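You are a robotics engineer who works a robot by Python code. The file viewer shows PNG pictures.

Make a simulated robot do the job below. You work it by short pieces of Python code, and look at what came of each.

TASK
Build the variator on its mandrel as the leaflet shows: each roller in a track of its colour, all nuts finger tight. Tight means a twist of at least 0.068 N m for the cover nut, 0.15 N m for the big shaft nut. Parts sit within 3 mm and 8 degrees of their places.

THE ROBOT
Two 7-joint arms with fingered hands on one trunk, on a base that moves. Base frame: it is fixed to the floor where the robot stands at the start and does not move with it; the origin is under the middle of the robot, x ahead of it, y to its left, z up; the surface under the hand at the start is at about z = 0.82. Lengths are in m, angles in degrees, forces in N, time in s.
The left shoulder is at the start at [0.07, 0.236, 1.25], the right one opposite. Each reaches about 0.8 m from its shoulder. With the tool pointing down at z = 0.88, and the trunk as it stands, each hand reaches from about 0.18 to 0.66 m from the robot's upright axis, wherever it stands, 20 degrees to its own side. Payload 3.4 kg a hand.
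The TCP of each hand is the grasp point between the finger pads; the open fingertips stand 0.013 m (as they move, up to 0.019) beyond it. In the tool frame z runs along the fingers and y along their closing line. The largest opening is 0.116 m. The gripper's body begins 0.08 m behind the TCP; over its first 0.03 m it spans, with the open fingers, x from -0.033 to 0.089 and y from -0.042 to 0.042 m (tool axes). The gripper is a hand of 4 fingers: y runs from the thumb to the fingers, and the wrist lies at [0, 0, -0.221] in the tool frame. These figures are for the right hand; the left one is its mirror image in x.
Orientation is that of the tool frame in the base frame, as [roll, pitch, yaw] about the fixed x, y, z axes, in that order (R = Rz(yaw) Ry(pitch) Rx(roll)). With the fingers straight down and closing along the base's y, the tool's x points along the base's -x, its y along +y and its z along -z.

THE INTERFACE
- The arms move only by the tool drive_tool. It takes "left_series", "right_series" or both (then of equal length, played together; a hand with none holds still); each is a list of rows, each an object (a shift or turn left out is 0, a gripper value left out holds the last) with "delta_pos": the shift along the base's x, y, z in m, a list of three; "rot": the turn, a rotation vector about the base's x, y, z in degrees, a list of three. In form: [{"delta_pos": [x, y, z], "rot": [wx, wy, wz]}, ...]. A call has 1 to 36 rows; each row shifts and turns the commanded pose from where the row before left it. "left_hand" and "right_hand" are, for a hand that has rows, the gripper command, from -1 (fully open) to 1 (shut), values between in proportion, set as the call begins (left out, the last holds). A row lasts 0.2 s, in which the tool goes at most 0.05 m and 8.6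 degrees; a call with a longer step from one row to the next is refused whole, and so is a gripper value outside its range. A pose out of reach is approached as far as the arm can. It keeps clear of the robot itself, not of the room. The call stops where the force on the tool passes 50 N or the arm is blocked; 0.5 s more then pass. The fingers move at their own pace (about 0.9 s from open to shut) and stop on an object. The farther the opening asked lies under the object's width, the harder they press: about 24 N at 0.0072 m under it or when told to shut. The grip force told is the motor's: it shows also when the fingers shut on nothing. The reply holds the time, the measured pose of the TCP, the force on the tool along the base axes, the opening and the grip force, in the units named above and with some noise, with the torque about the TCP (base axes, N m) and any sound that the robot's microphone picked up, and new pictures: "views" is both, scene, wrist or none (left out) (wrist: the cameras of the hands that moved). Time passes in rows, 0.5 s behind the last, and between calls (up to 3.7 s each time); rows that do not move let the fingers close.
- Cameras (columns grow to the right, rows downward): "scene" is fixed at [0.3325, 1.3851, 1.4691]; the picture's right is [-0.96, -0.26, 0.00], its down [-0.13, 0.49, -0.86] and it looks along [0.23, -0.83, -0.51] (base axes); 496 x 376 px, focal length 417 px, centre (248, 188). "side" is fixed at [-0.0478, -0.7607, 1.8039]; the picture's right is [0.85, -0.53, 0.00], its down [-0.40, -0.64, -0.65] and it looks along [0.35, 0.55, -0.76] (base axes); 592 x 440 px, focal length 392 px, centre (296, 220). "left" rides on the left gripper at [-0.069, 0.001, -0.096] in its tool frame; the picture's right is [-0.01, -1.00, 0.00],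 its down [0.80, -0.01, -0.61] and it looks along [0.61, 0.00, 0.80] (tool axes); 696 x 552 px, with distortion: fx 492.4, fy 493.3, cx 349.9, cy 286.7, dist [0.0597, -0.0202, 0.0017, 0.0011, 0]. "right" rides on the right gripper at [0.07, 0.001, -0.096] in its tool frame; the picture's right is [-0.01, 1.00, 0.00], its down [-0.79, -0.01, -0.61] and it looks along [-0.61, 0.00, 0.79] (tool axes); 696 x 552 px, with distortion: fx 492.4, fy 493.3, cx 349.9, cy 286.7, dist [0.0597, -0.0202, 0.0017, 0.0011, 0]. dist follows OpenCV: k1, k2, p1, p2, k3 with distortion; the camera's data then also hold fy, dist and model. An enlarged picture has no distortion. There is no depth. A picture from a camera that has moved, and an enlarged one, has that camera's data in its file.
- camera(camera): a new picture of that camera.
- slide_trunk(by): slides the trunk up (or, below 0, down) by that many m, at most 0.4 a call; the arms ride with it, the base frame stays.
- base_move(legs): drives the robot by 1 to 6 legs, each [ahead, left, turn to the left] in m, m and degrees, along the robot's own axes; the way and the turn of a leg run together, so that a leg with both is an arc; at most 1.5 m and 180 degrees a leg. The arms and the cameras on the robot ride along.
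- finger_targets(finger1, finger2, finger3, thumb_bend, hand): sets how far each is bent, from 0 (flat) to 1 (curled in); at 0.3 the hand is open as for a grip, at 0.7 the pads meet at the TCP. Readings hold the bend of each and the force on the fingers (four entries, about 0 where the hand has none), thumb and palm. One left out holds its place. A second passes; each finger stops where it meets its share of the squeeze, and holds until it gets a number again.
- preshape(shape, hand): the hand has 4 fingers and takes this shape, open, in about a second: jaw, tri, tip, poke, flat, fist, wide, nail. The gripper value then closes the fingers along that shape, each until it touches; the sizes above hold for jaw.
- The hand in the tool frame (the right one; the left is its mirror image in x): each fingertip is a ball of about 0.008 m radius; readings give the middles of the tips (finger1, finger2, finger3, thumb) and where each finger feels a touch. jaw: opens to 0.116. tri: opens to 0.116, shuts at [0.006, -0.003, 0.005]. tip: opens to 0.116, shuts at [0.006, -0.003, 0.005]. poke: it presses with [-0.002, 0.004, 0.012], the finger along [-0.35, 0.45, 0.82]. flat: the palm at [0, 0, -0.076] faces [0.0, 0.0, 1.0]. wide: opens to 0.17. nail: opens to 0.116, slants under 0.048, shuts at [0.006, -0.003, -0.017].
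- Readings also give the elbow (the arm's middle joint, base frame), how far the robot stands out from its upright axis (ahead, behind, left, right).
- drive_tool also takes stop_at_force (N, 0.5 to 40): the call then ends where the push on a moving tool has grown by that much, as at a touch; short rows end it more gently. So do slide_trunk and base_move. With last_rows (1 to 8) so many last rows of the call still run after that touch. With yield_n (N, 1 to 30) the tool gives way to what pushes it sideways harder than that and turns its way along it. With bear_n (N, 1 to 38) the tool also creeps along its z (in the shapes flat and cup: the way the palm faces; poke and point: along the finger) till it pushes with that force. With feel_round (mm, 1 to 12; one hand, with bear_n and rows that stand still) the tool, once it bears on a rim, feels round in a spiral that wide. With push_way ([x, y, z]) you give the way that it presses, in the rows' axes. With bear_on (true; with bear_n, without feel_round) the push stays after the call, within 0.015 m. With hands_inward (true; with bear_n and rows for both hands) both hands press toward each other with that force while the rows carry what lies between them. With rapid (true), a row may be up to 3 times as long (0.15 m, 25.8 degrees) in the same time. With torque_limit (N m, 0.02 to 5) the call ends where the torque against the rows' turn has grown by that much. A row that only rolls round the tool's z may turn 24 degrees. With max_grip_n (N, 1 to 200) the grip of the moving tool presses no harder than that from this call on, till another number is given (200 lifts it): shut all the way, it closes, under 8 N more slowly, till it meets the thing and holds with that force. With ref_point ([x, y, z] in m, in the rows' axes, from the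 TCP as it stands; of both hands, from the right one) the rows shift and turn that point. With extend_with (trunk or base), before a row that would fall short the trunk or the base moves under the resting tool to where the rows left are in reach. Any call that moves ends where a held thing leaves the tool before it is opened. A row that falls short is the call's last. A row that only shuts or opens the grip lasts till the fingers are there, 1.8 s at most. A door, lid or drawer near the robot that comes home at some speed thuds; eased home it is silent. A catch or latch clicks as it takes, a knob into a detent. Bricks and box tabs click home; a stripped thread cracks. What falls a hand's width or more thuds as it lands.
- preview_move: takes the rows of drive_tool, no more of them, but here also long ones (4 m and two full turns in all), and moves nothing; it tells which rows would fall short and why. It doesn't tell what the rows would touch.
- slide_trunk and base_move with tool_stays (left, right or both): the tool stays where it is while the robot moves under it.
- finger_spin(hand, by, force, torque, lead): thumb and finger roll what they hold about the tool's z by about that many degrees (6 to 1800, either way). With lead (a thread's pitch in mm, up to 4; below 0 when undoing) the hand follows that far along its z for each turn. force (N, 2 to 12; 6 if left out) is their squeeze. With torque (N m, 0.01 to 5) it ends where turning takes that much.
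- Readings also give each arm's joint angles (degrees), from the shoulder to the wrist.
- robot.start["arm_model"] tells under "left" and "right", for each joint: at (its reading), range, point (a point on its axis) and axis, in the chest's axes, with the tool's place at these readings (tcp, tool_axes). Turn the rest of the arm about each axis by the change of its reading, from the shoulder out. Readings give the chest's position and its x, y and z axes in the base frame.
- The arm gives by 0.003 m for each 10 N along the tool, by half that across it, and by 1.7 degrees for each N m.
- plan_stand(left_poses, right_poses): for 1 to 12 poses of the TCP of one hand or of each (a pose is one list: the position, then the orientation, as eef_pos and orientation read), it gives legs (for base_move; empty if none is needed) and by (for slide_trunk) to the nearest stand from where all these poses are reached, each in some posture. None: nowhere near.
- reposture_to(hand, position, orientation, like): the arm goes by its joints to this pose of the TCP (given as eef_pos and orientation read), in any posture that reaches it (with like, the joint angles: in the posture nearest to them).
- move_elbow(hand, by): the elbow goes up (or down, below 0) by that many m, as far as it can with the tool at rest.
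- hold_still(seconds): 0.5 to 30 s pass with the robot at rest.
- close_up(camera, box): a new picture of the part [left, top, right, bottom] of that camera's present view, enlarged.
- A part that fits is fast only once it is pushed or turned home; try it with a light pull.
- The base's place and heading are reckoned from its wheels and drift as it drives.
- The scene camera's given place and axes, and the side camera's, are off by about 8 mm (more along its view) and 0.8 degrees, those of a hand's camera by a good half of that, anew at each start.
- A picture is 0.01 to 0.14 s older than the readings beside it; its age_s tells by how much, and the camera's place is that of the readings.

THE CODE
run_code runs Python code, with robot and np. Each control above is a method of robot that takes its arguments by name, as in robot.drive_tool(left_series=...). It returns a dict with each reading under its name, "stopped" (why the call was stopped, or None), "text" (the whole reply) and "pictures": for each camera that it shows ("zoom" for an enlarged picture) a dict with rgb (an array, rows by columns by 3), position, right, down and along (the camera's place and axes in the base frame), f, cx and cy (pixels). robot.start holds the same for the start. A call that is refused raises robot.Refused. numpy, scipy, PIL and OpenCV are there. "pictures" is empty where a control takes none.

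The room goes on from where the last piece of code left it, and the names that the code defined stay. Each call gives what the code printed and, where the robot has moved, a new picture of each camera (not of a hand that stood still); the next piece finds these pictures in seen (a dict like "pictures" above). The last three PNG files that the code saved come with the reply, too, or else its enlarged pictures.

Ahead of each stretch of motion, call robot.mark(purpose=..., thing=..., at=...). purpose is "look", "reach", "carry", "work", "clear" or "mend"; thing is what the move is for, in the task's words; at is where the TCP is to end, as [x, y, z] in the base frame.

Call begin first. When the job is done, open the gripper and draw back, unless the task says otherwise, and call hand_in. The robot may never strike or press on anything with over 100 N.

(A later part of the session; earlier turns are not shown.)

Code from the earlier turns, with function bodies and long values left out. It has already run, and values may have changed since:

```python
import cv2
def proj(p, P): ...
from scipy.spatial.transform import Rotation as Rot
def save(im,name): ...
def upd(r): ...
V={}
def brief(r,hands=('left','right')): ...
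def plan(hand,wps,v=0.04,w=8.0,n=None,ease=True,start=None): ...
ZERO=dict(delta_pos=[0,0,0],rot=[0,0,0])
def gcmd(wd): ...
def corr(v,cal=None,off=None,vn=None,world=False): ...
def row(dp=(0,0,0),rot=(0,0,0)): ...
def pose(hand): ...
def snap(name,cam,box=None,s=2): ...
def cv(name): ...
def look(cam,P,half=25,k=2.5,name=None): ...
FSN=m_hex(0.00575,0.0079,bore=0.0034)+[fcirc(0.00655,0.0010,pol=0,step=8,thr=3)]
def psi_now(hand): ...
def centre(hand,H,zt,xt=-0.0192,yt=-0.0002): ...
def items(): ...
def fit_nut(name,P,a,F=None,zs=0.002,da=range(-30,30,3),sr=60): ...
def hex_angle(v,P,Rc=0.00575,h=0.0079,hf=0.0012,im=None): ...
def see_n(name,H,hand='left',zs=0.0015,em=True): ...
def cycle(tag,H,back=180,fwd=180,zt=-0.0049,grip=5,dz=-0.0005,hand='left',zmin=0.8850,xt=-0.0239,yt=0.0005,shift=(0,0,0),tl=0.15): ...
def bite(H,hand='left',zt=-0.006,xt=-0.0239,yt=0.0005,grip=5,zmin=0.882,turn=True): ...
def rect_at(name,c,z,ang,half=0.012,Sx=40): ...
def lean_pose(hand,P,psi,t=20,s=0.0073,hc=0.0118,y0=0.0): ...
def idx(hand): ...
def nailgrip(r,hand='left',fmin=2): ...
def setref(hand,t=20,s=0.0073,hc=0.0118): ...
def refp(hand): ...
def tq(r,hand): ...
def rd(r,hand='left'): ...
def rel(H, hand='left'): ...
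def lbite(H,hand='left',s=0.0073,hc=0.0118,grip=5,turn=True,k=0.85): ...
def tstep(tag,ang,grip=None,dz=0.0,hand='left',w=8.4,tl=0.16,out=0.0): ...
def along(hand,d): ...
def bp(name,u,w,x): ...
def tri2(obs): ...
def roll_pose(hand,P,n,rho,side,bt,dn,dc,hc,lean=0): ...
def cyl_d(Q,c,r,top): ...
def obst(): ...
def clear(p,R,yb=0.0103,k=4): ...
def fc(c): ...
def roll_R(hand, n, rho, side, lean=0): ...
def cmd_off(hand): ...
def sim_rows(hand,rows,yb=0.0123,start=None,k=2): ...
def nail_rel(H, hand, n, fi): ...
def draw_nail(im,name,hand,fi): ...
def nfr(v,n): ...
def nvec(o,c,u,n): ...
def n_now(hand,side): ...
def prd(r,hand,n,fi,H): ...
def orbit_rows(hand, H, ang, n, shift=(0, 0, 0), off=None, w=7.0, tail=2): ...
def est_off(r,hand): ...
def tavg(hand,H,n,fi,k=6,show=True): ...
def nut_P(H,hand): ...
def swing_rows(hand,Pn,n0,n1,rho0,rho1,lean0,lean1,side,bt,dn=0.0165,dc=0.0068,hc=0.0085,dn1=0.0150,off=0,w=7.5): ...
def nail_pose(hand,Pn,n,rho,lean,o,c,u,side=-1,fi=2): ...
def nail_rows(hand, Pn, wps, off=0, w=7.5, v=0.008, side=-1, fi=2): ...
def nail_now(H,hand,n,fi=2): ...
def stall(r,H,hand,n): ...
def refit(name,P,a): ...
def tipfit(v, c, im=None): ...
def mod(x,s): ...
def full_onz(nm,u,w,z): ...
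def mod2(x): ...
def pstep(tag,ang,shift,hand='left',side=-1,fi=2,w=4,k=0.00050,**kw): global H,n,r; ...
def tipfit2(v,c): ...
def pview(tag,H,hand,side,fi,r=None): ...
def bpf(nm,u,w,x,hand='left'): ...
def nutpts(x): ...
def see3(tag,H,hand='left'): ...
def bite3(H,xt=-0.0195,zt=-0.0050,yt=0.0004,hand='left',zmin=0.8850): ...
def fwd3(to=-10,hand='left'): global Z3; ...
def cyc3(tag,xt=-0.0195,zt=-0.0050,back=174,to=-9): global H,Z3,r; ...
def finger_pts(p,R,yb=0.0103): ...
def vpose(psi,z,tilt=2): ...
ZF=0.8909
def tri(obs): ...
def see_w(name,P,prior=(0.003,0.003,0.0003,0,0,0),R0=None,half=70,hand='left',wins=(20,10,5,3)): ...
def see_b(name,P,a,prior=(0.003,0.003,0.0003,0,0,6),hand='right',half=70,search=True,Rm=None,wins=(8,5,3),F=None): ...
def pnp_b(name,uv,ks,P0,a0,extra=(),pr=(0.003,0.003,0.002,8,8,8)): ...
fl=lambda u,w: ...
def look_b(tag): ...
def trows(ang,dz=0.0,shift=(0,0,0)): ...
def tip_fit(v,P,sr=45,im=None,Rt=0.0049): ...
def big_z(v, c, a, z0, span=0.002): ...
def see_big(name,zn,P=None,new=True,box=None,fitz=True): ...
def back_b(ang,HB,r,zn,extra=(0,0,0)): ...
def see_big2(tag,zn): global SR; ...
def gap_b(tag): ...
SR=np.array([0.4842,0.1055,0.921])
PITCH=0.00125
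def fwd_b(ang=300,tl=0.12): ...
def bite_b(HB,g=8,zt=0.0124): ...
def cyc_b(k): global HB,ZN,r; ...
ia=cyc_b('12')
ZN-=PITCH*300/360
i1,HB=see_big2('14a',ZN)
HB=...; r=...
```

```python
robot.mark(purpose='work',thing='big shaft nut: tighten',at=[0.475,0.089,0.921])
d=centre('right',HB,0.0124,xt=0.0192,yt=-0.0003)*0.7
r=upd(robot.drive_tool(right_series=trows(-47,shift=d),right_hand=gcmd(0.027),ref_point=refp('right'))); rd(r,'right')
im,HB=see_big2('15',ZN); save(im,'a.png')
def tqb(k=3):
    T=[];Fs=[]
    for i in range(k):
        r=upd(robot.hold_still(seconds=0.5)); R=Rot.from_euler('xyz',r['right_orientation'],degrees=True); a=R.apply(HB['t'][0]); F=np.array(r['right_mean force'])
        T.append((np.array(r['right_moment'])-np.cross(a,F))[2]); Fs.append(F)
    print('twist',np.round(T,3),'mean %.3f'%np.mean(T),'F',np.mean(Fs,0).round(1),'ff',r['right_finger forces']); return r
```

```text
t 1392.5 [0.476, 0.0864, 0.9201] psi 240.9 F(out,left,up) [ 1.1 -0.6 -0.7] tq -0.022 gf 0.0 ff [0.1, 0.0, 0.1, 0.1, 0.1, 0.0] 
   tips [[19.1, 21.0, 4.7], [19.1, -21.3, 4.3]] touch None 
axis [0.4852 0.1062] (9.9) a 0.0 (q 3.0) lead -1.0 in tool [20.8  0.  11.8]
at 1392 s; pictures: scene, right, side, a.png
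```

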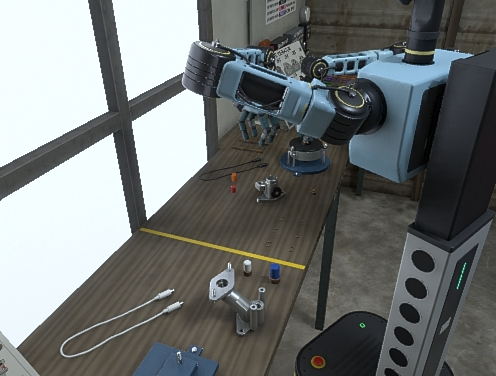

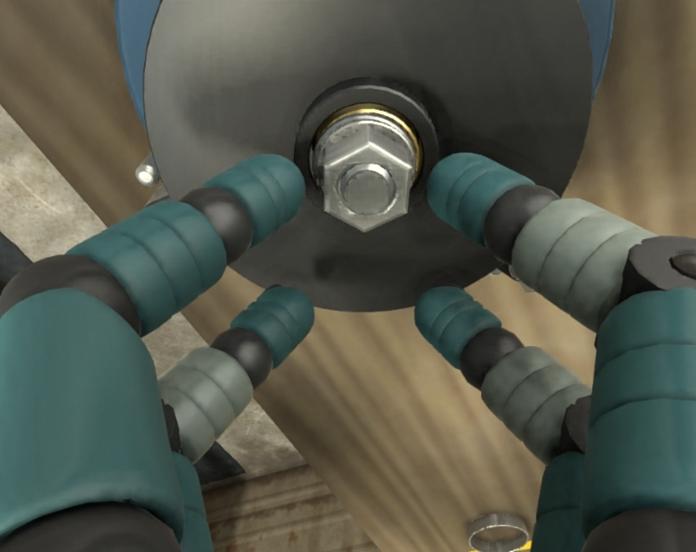

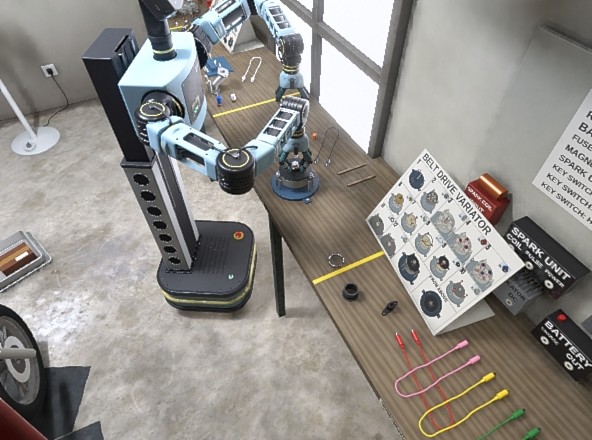

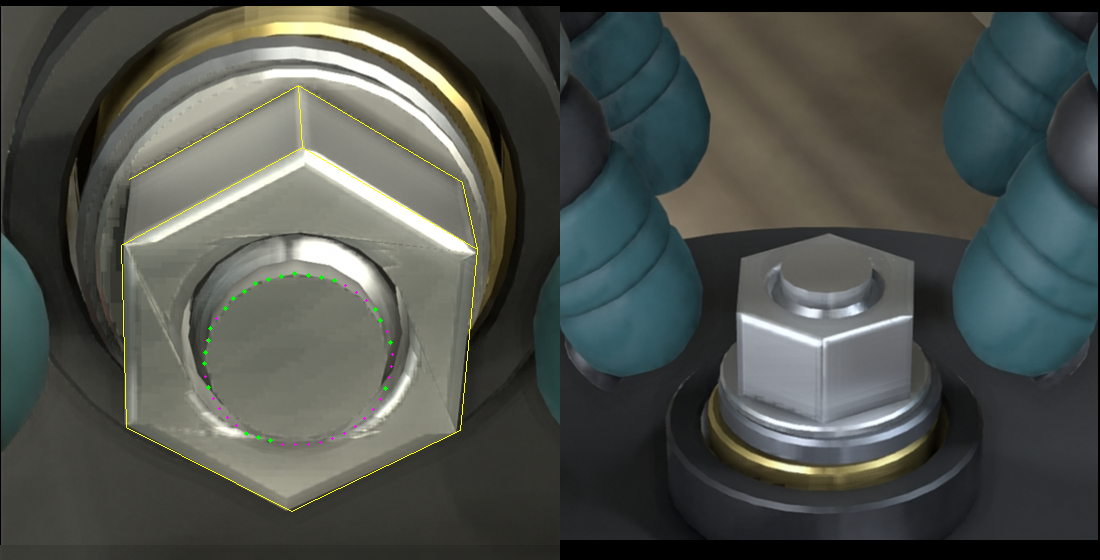

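```python
p,R=pose('right'); d=R.apply([0.0010,0.0002,0]); d[2]=0.0002
r=upd(robot.drive_tool(right_series=[row(d,(0,0,0)),ZERO,ZERO,ZERO],right_hand=1,max_grip_n=22)); rd(r,'right')
ff=r['right_finger forces']
if min(ff[0],ff[4])>8:
    r=upd(robot.drive_tool(right_series=[row((0,0,0),(0,0,-3))]*5+[ZERO]*2,ref_point=refp('right'),torque_limit=0.2)); rd(r,'right')
im,HB=see_big2('16',ZN); save(im,'a.png')
```

```text
t 1393.8 [0.4756, 0.0878, 0.9211] psi 241.0 F(out,left,up) [ 0.2  0.1 -0.1] tq -0.020 gf 0.2 ff [0.1, 0.1, 0.0, 0.0, 0.1, 0.0] 
   tips [[18.8, 18.1, 6.3], [19.8, -16.9, 4.8]] touch None 
axis [0.484  0.1069] (9.1) a 58.5 (q 3.1) lead -2.5 in tool [19.7 -0.5 13.1]
at 1394 s; pictures: scene, right, side, a.png
```

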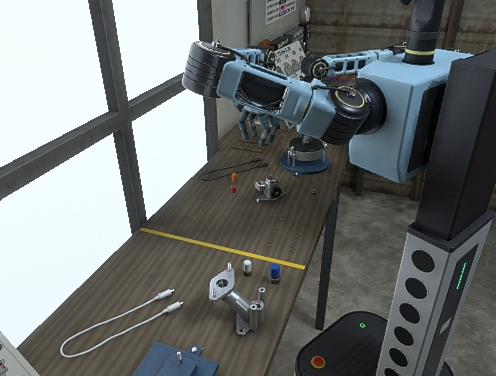

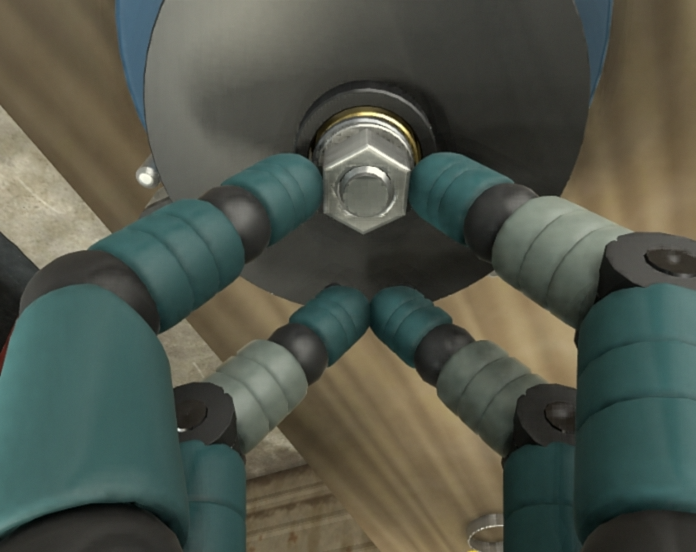

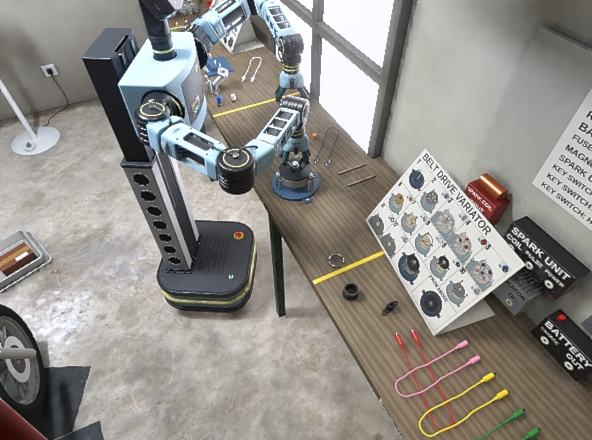

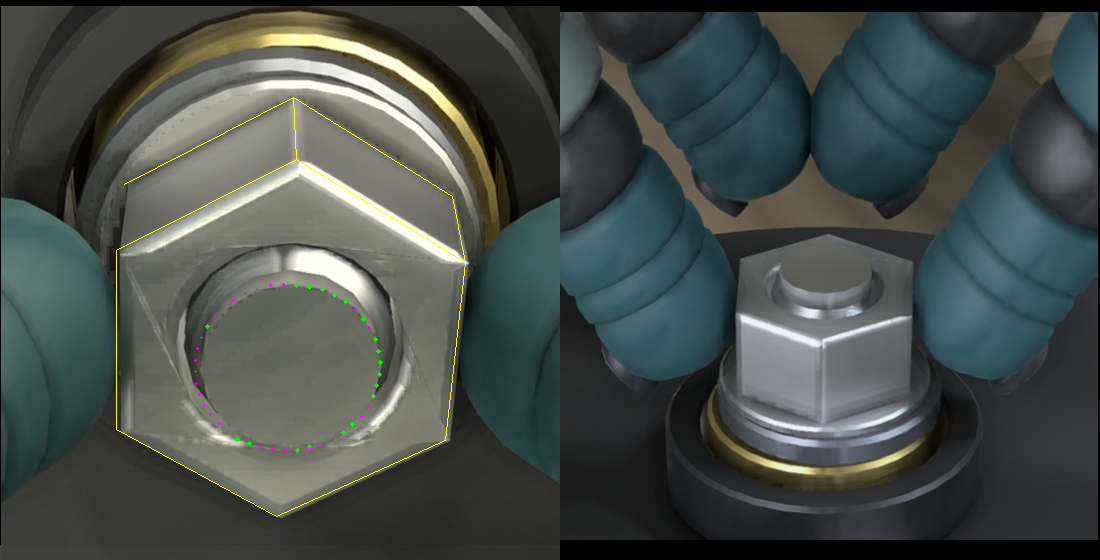

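```python
r=upd(robot.drive_tool(right_series=[ZERO])); rd(r,'right')
ff=r['right_finger forces']
if min(ff[0],ff[4])>8:
    r=upd(robot.drive_tool(right_series=[row((0,0,0),(0,0,-3))]*5+[ZERO]*2,ref_point=refp('right'),torque_limit=0.2)); rd(r,'right')
im,HB=see_big2('16',ZN); save(im,'a.png')
```

```text
t 1394.7 [0.4755, 0.0879, 0.9207] psi 241.0 F(out,left,up) [ 0.1 -0.4  0.5] tq -0.059 gf 22.2 ff [20.1, 0.1, 0.0, 0.0, 20.4, 0.0] 
   tips [[18.3, 15.0, 3.6], [19.3, -13.9, 4.0]] touch [[19.4, 10.2, 3.5], None, None, [19.0, -9.6, 4.5]] 
t 1396.2 [0.4713, 0.0918, 0.9215] psi 226.1 F(out,left,up) [-1.2  1.4 -0.5] tq 0.084 gf 22.2 ff [22.4, 0.1, 0.0, 0.1, 20.9, 0.0] 
   tips [[18.3, 15.0, 3.6], [17.7, -14.0, 3.1]] touch [[18.0, 10.3, 3.9], None, None, [19.3, -10.0, 3.3]] 
axis [0.4848 0.1076] (11.3) a 51.0 (q 2.9) lead 4.9 in tool [19.7  0.  12.8]
at 1396 s; pictures: scene, right, side, a.png
```

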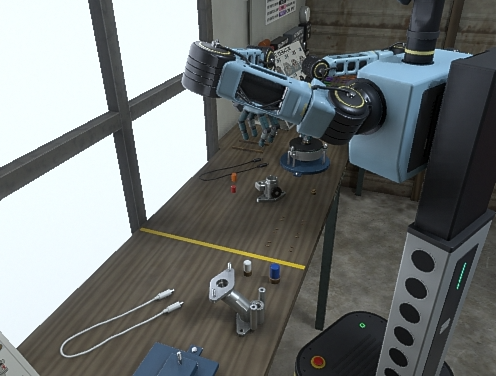

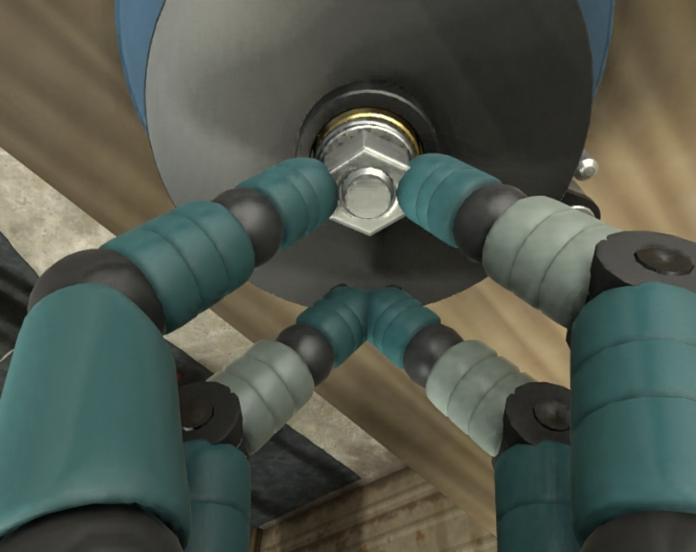

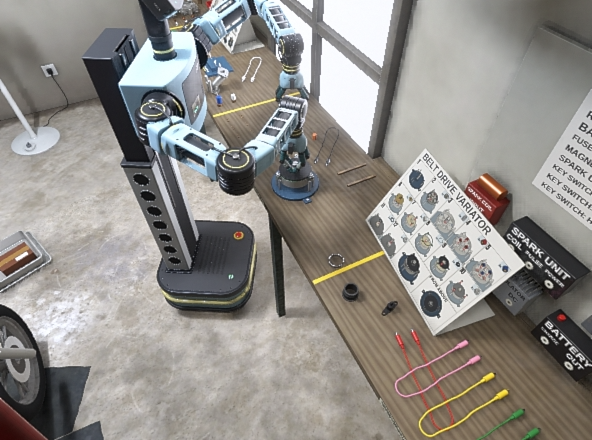

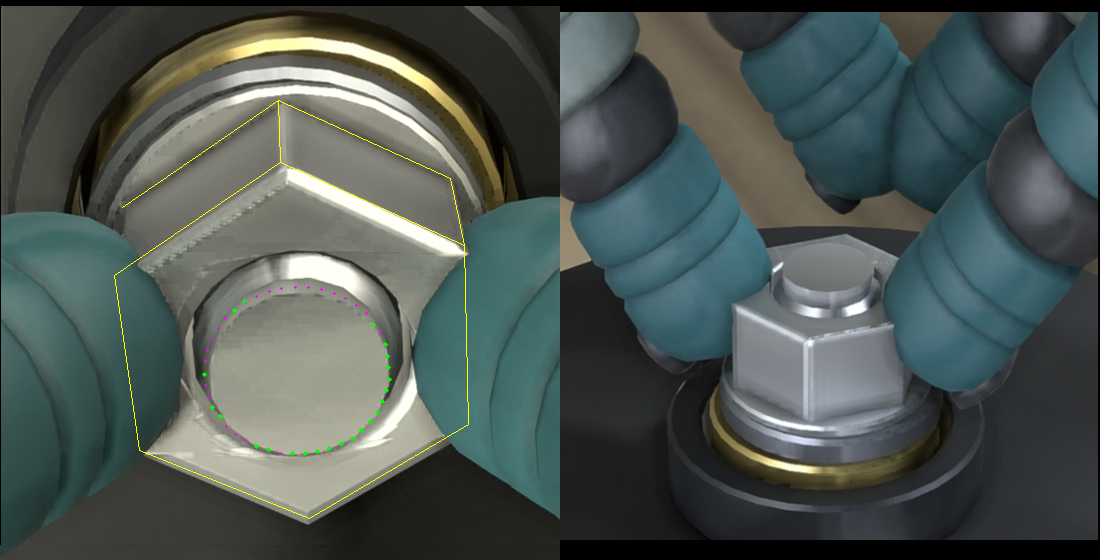

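```python
r=upd(robot.drive_tool(right_series=[row((0,0,-0.00015),(0,0,-3))]*5+[ZERO]*2,ref_point=refp('right'),torque_limit=0.15)); rd(r,'right')
im,HB=see_big2('17',ZN); save(im,'a.png')
```

```text
t 1397.7 [0.4696, 0.0945, 0.9203] psi 211.3 F(out,left,up) [-1.3  2.   0.5] tq 0.249 gf 21.7 ff [23.9, 0.0, 0.1, 0.0, 21.9, 0.0] 
   tips [[18.3, 15.0, 3.6], [17.7, -14.0, 3.1]] touch [[18.4, 10.1, 4.4], None, None, [19.0, -9.4, 3.0]] 
axis [0.4862 0.1067] (13.2) a 40.5 (q 3.1) lead 9.3 in tool [19.9  0.2 12.5]
at 1398 s; pictures: scene, right, side, a.png
```

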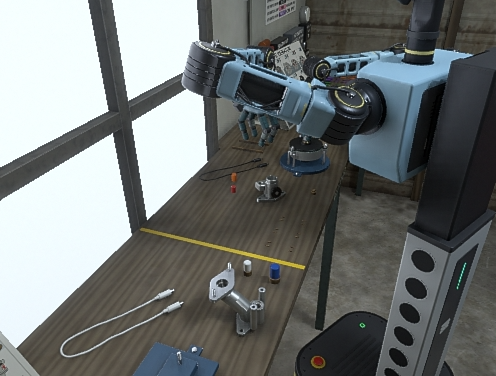

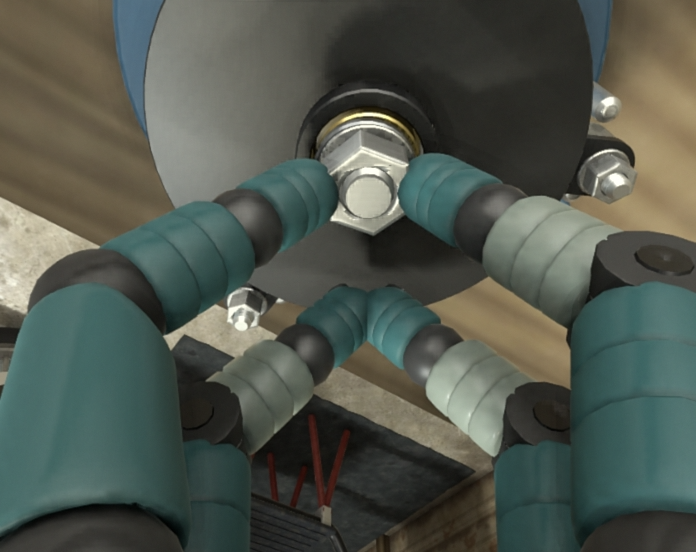

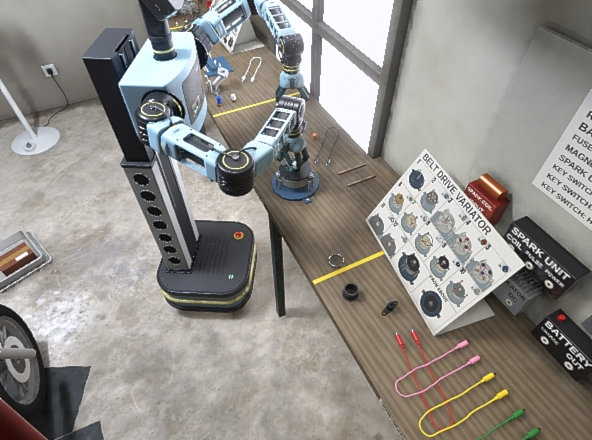

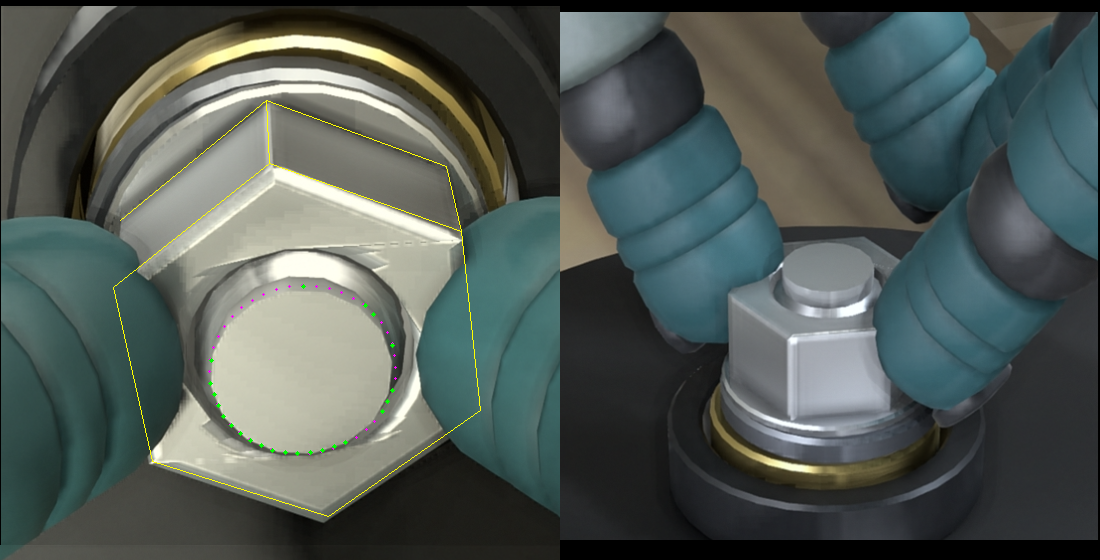

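```python
r=tqb(3); im,HB=see_big2('18',ZN); save(im,'a.png'); print(r['text'][-300:])
```

```text
twist [0.215 0.176 0.195] mean 0.195 F [ 2.6 -0.5  0.6] ff [24.1, 0.0, 0.1, 0.0, 22.1, 0.0]
axis [0.4861 0.1069] (13.5) a 39.0 (q 3.1) lead 7.9 in tool [19.9 -0.1 12.5]

right_elbow: [0.2039, -0.0618, 1.1445]
trunk travel left (down, up): [-0.68, 0.26]
robot x, y, heading: [0.171, 0.4175, -35.2]
stands out: [0.49, 0.263, 0.484, 0.437]
chest position: [0.1779, 0.4181, 1.1721]
chest axes: [[0.8198, -0.5726, -0.0032], [0.5726, 0.8198, -0.0005], [0.0029, -0.0014, 1.0]]
at 1399 s; pictures: scene, side, a.png
```

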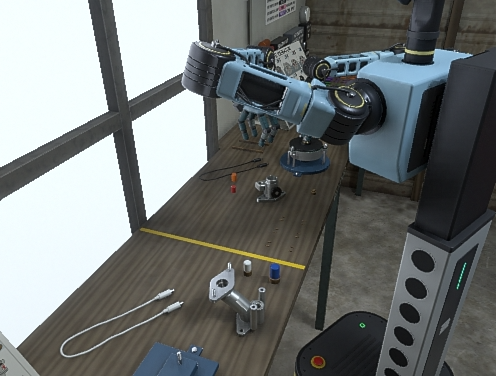

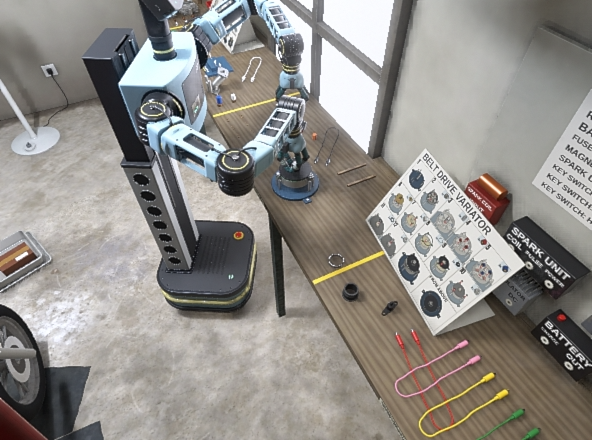

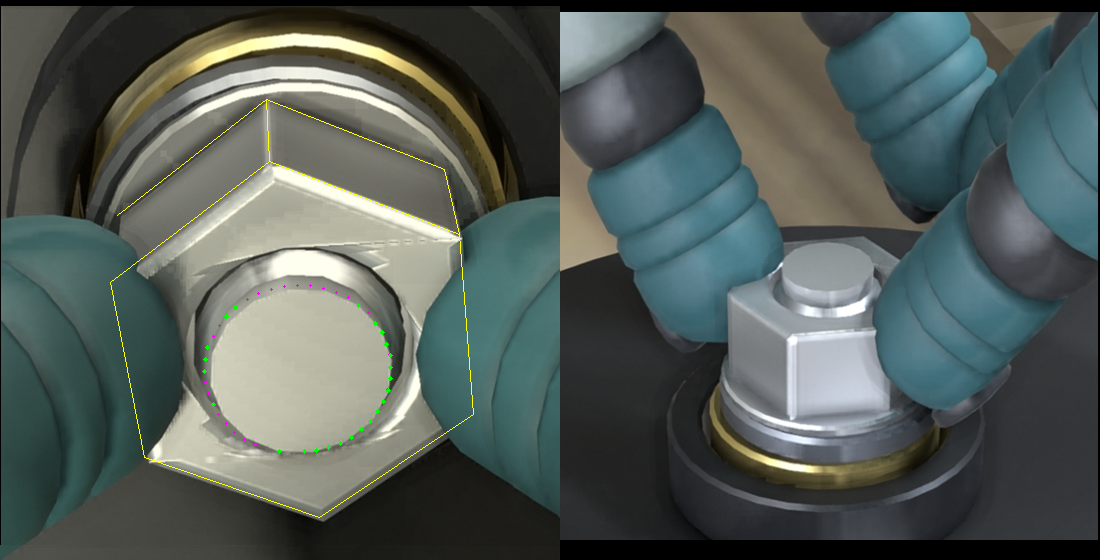

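```python
r=upd(robot.drive_tool(right_series=[row((0,0,-0.0001),(0,0,-2.5))]*2+[ZERO]*2,ref_point=refp('right'),torque_limit=0.1)); rd(r,'right')
im,HB=see_big2('19',ZN); save(im,'a.png'); r=tqb(2)
```

```text
t 1400.7 [0.4679, 0.0952, 0.9206] psi 206.0 F(out,left,up) [-0.   1.1  1.6] tq 0.248 gf 22.2 ff [23.7, 0.0, 0.0, 0.0, 22.9, 0.1] 
   tips [[18.3, 15.0, 3.6], [17.7, -14.0, 3.1]] touch [[18.0, 10.4, 4.0], None, None, [19.2, -9.2, 2.9]] 
axis [0.4857 0.1063] (11.8) a 35.5 (q 3.1) lead 9.4 in tool [19.9 -0.1 12.2]
twist [0.228 0.225] mean 0.226 F [ 0.6 -0.9  1.2] ff [24.4, 0.0, 0.0, 0.1, 23.1, 0.0]
at 1402 s; pictures: scene, right, side, a.png
```

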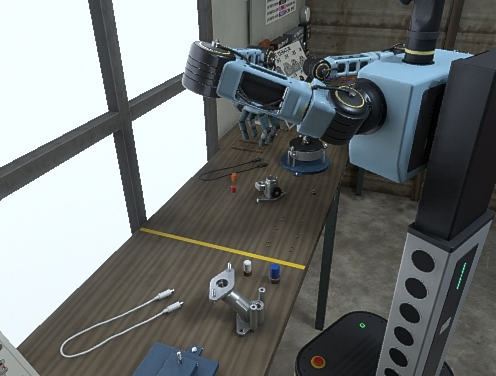

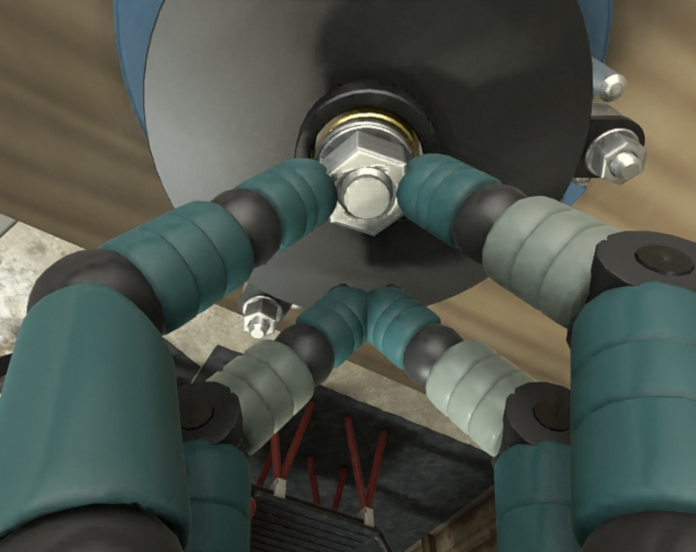

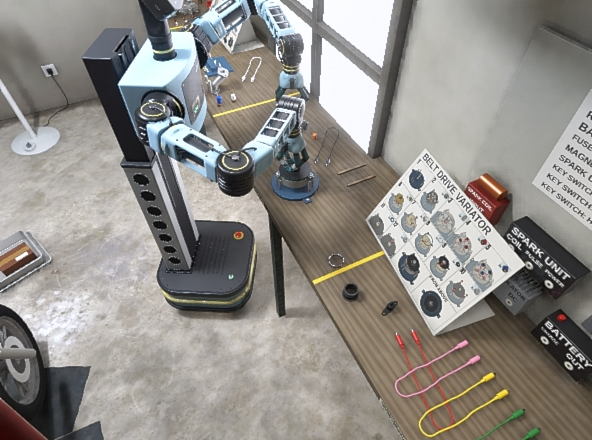

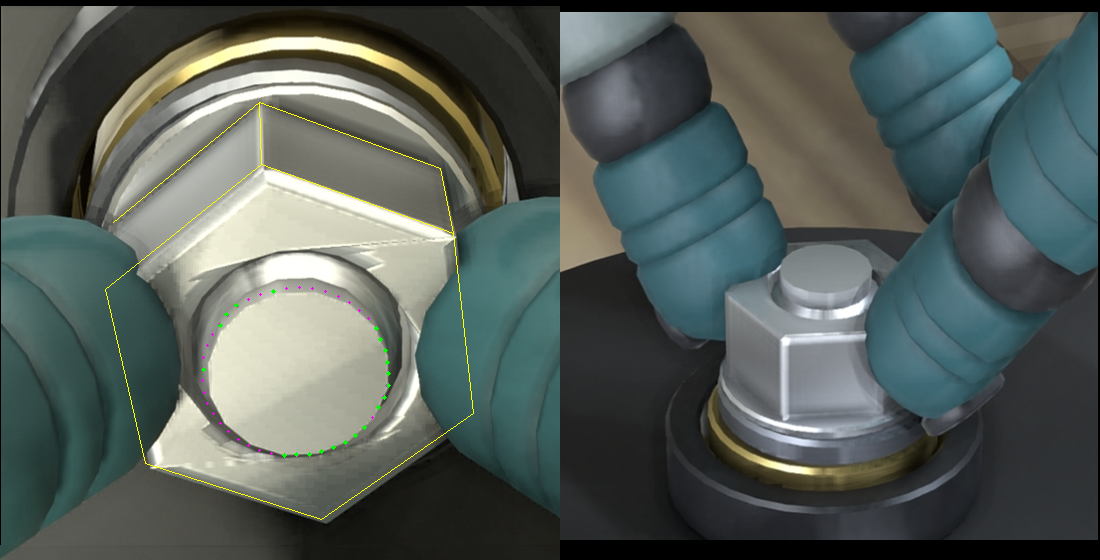

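```python
robot.mark(purpose='clear',thing='big shaft nut',at=[0.468,0.095,0.985])
r=upd(robot.drive_tool(right_series=[ZERO,row((0,0,0.004),(0,0,0)),row((0,0,0.016),(0,0,0)),row((0,0,0.028),(0,0,0)),row((0,0,0.016),(0,0,0))],right_hand=gcmd(0.05),max_grip_n=200)); rd(r,'right')
p,R=pose('right'); u=proj(corr(dict(robot.camera(camera='right')['pictures']['right'],cam='right')),np.array([[0.4850,0.106,0.915]]))[0]
snap('b20','right',[int(u[0])-50,max(0,int(u[1])-50),int(u[0])+50,max(0,int(u[1])-50)+100],s=6); v=cv('b20'); im=v['rgb'].copy(); c,sc=tip_fit(v,SR,im=im,Rt=0.0050,sr=60); print(c,hex_angle(v,np.r_[c[:2],ZN],Rc=0.0109,h=0.0105,hf=0.0015,im=im)); save(im,'a.png')
snap('l20','left',[230,372,470,552],s=4); save(V['l20']['rgb'][::-1,::-1],'b.png')
```

```text
t 1404.2 [0.4655, 0.0968, 0.9827] psi 205.8 F(out,left,up) [ 0.3 -0.3  0.1] tq -0.015 gf 0.0 ff [0.1, 0.0, 0.1, 0.0, 0.0, 0.0] 
   tips [[19.0, 33.1, 4.9], [18.8, -32.8, 4.2]] touch None 
[0.4848 0.1071 0.921 ] (np.float64(37.0), np.float64(2.6327803062798933))
at 1404 s; pictures: scene, right, side, a.png, b.png
```

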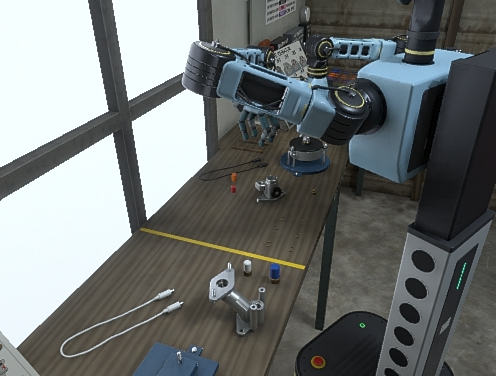

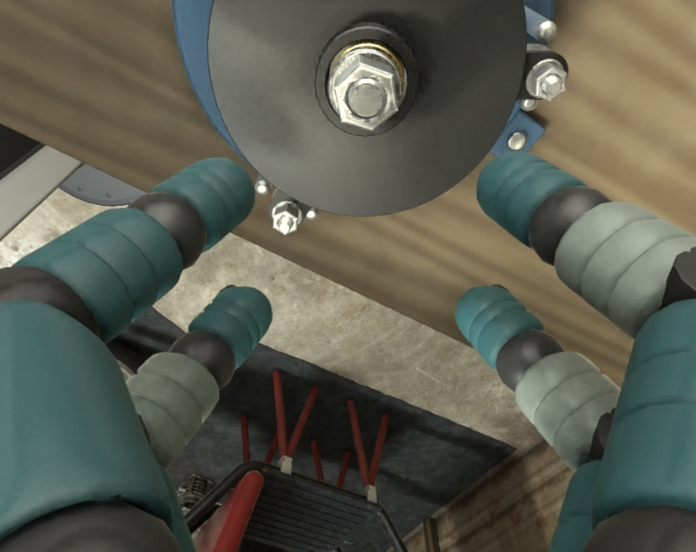

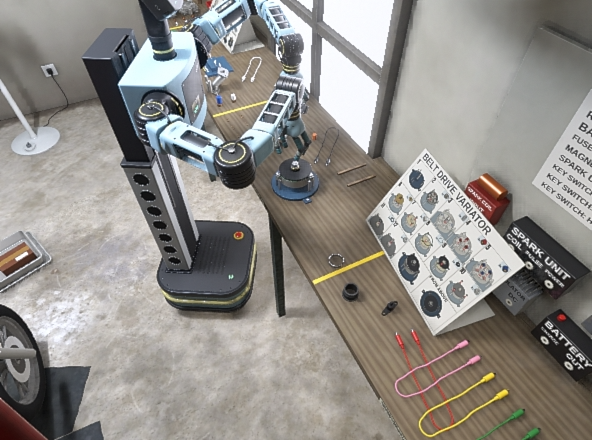

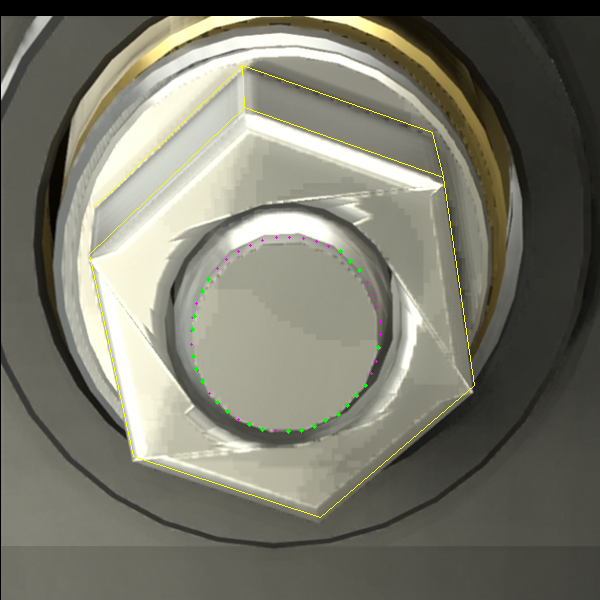

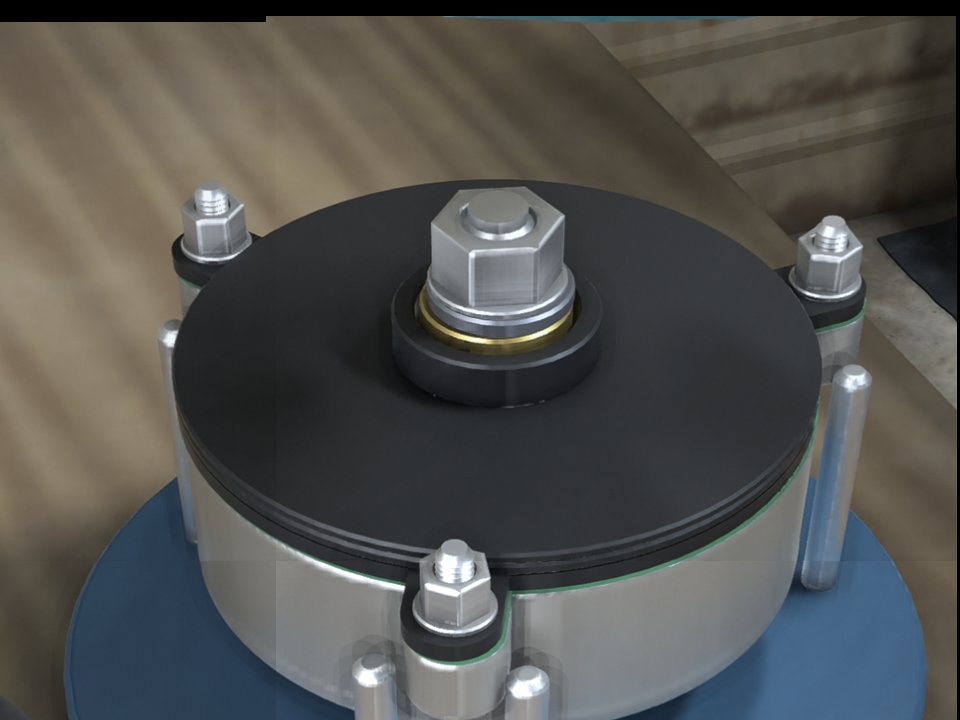

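```python
ims=[]
def chk_small(cam,uv,a0,nm):
    snap(nm,cam,[uv[0]-28,max(0,uv[1]-28),uv[0]+28,max(0,uv[1]-28)+56] if uv[1]<524 else [uv[0]-28,496,uv[0]+28,552],s=6); v=cv(nm); Hh,Ww=v['rgb'].shape[:2]
    P=full_onz(nm,uv[0],uv[1],ZF+0.005+(0.001 if cam=='right' else 0))-[0,0,0.005]
    _,_,H0=fit_nut(nm,P,a0,FSN,0.0002,sr=24); im=v['rgb'].copy(); a,q=hex_angle(v,H0['P'],im=im); print(nm,'a %.1f (q %.1f), was %.1f'%(a,q,a0),H0['P'].round(4))
    im=cv2.resize(im,(420,420),interpolation=cv2.INTER_CUBIC); return im[::-1,::-1] if cam=='left' else im
fl2=lambda x,y:(int(round(470-x/4)),int(round(552-y/4)))
row1=[chk_small('left',fl2(214,228),33.5,'c1l'),chk_small('left',fl2(828,265),15.5,'c2l'),chk_small('left',fl2(455,592),7.5,'c3l')]
row2=[chk_small('right',(547,80),33.5,'c1r'),chk_small('right',(286,216),15.5,'c2r'),np.zeros((420,420,3),np.uint8)]
save(np.vstack([np.hstack(row1),np.hstack(row2)]),'a.png')
```

```text
track6 [0.5121 0.0437 0.8909] ang 38.1 lean(x,y) 0.0 0.0 inl 57/78 med 0.98
in tool [273.4 -54.4  99.6]
c1l a 33.5 (q 1.6), was 33.5 [0.5121 0.0437 0.8909]
track6 [0.4201 0.1085 0.891 ] ang 19.3 lean(x,y) 0.0 0.0 inl 72/81 med 0.60
in tool [262.7  57.7  99.3]
c2l a 17.0 (q 1.7), was 15.5 [0.4201 0.1085 0.891 ]
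track6 [0.5227 0.1557 0.8909] ang 9.2 lean(x,y) 0.0 0.0 inl 67/87 med 0.54
in tool [170.9  -8.   99.6]
c3l a 9.5 (q 2.0), was 7.5 [0.5227 0.1557 0.8909]
track6 [0.5105 0.0481 0.8918] ang 36.2 lean(x,y) 0.0 0.0 inl 66/78 med 0.52
in tool [18.8 65.4 91.5]
c1r a 35.5 (q 2.8), was 33.5 [0.5105 0.0481 0.8918]
track6 [0.4197 0.1127 0.8918] ang 18.5 lean(x,y) 0.0 0.0 inl 70/79 med 0.41
in tool [-35.1 -32.1  91.3]
c2r a 17.5 (q 2.2), was 15.5 [0.4197 0.1127 0.8918]
at 1404 s; pictures: a.png
```

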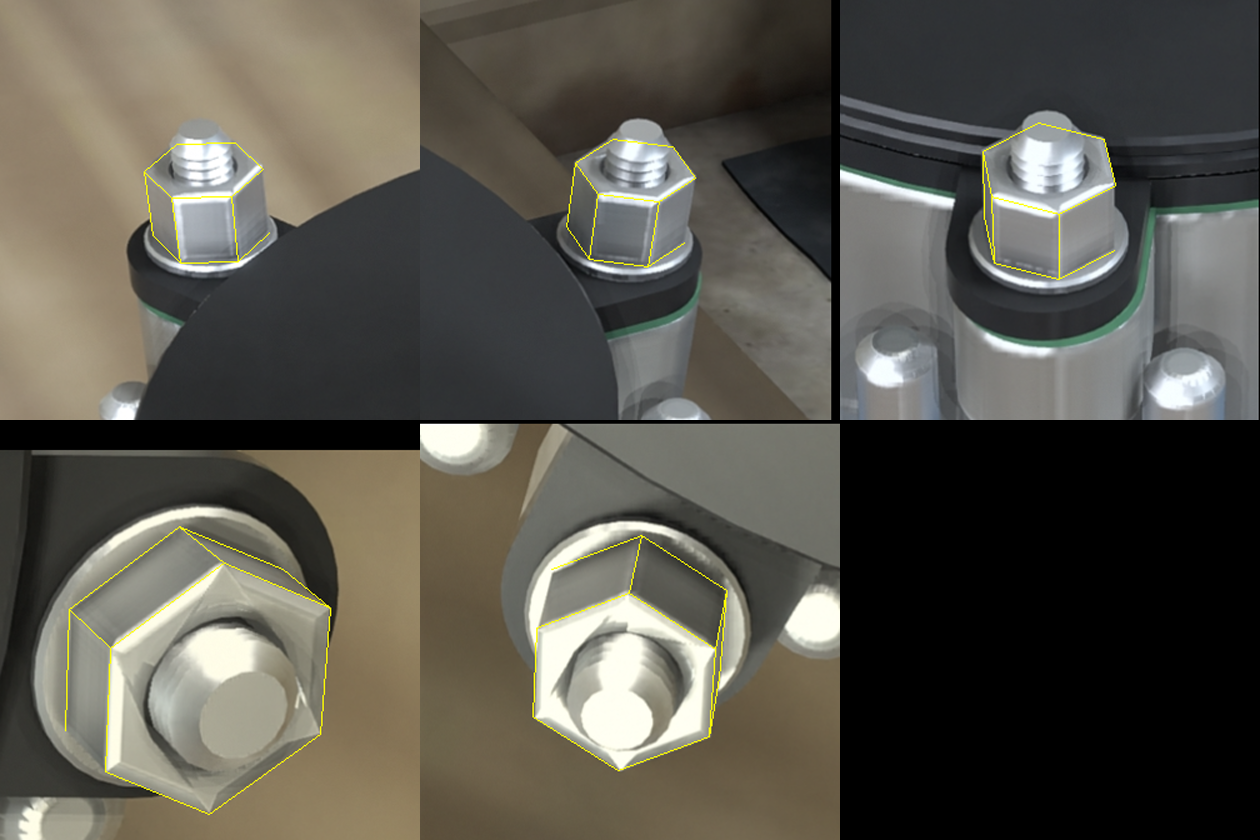

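```python
robot.mark(purpose='clear',thing='variator',at=[0.39,-0.05,1.03])
p,R=pose('right'); b=plan('right',[([0.39,-0.05,1.03],R)],v=0.04); a=[ZERO]*len(b)
t=robot.preview_move(left_series=a,right_series=b)['text']; print(t[:60])
if t.startswith('every'):
    r=upd(robot.drive_tool(left_series=a,right_series=b,left_hand=-1,right_hand=-1)); brief(r,('left','right'))
S0=robot.start['pictures']
for cam,nm in (('scene','a.png'),('side','b.png')):
    now=robot.camera(camera=cam)['pictures'][cam]['rgb']; save(cv2.resize(np.hstack([S0[cam]['rgb'],now]),None,fx=1.5,fy=1.5,interpolation=cv2.INTER_CUBIC),nm)
save(np.hstack([look('scene',[0.486,0.103,0.88],half=35,k=1.5),look('side',[0.486,0.103,0.88],half=35,k=1.5)]),'c.png')
```

```text
every row is in reach
left fingertips at the last pose, as n
left [0.5989, 0.3076, 0.991] [-180.0, 0.1, -119.8] psi -119.8 F [-0.9, 0.9, 0.9] M [-0.01, 0.0, -0.02] w 0.1158 gf 0.0 q [116.9, 45.8, -112.8, 116.8, -74.9, 79.5, 71.0]
right [0.3903, -0.0512, 1.0315] [179.8, 0.0, 25.8] psi -154.2 F [0.3, 0.1, -0.6] M [-0.03, 0.0, 0.0] w 0.1146 gf 0.0 q [89.7, 61.0, -75.8, 108.8, -85.8, 103.1, -102.5]
  > left joints allow a turn about the tool's z of: [240.0, -110.0]
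  > right joints allow a turn about the tool's z of: [270.0, -70.0]
at 1407 s; pictures: scene, right, left, side, a.png, b.png, c.png
```

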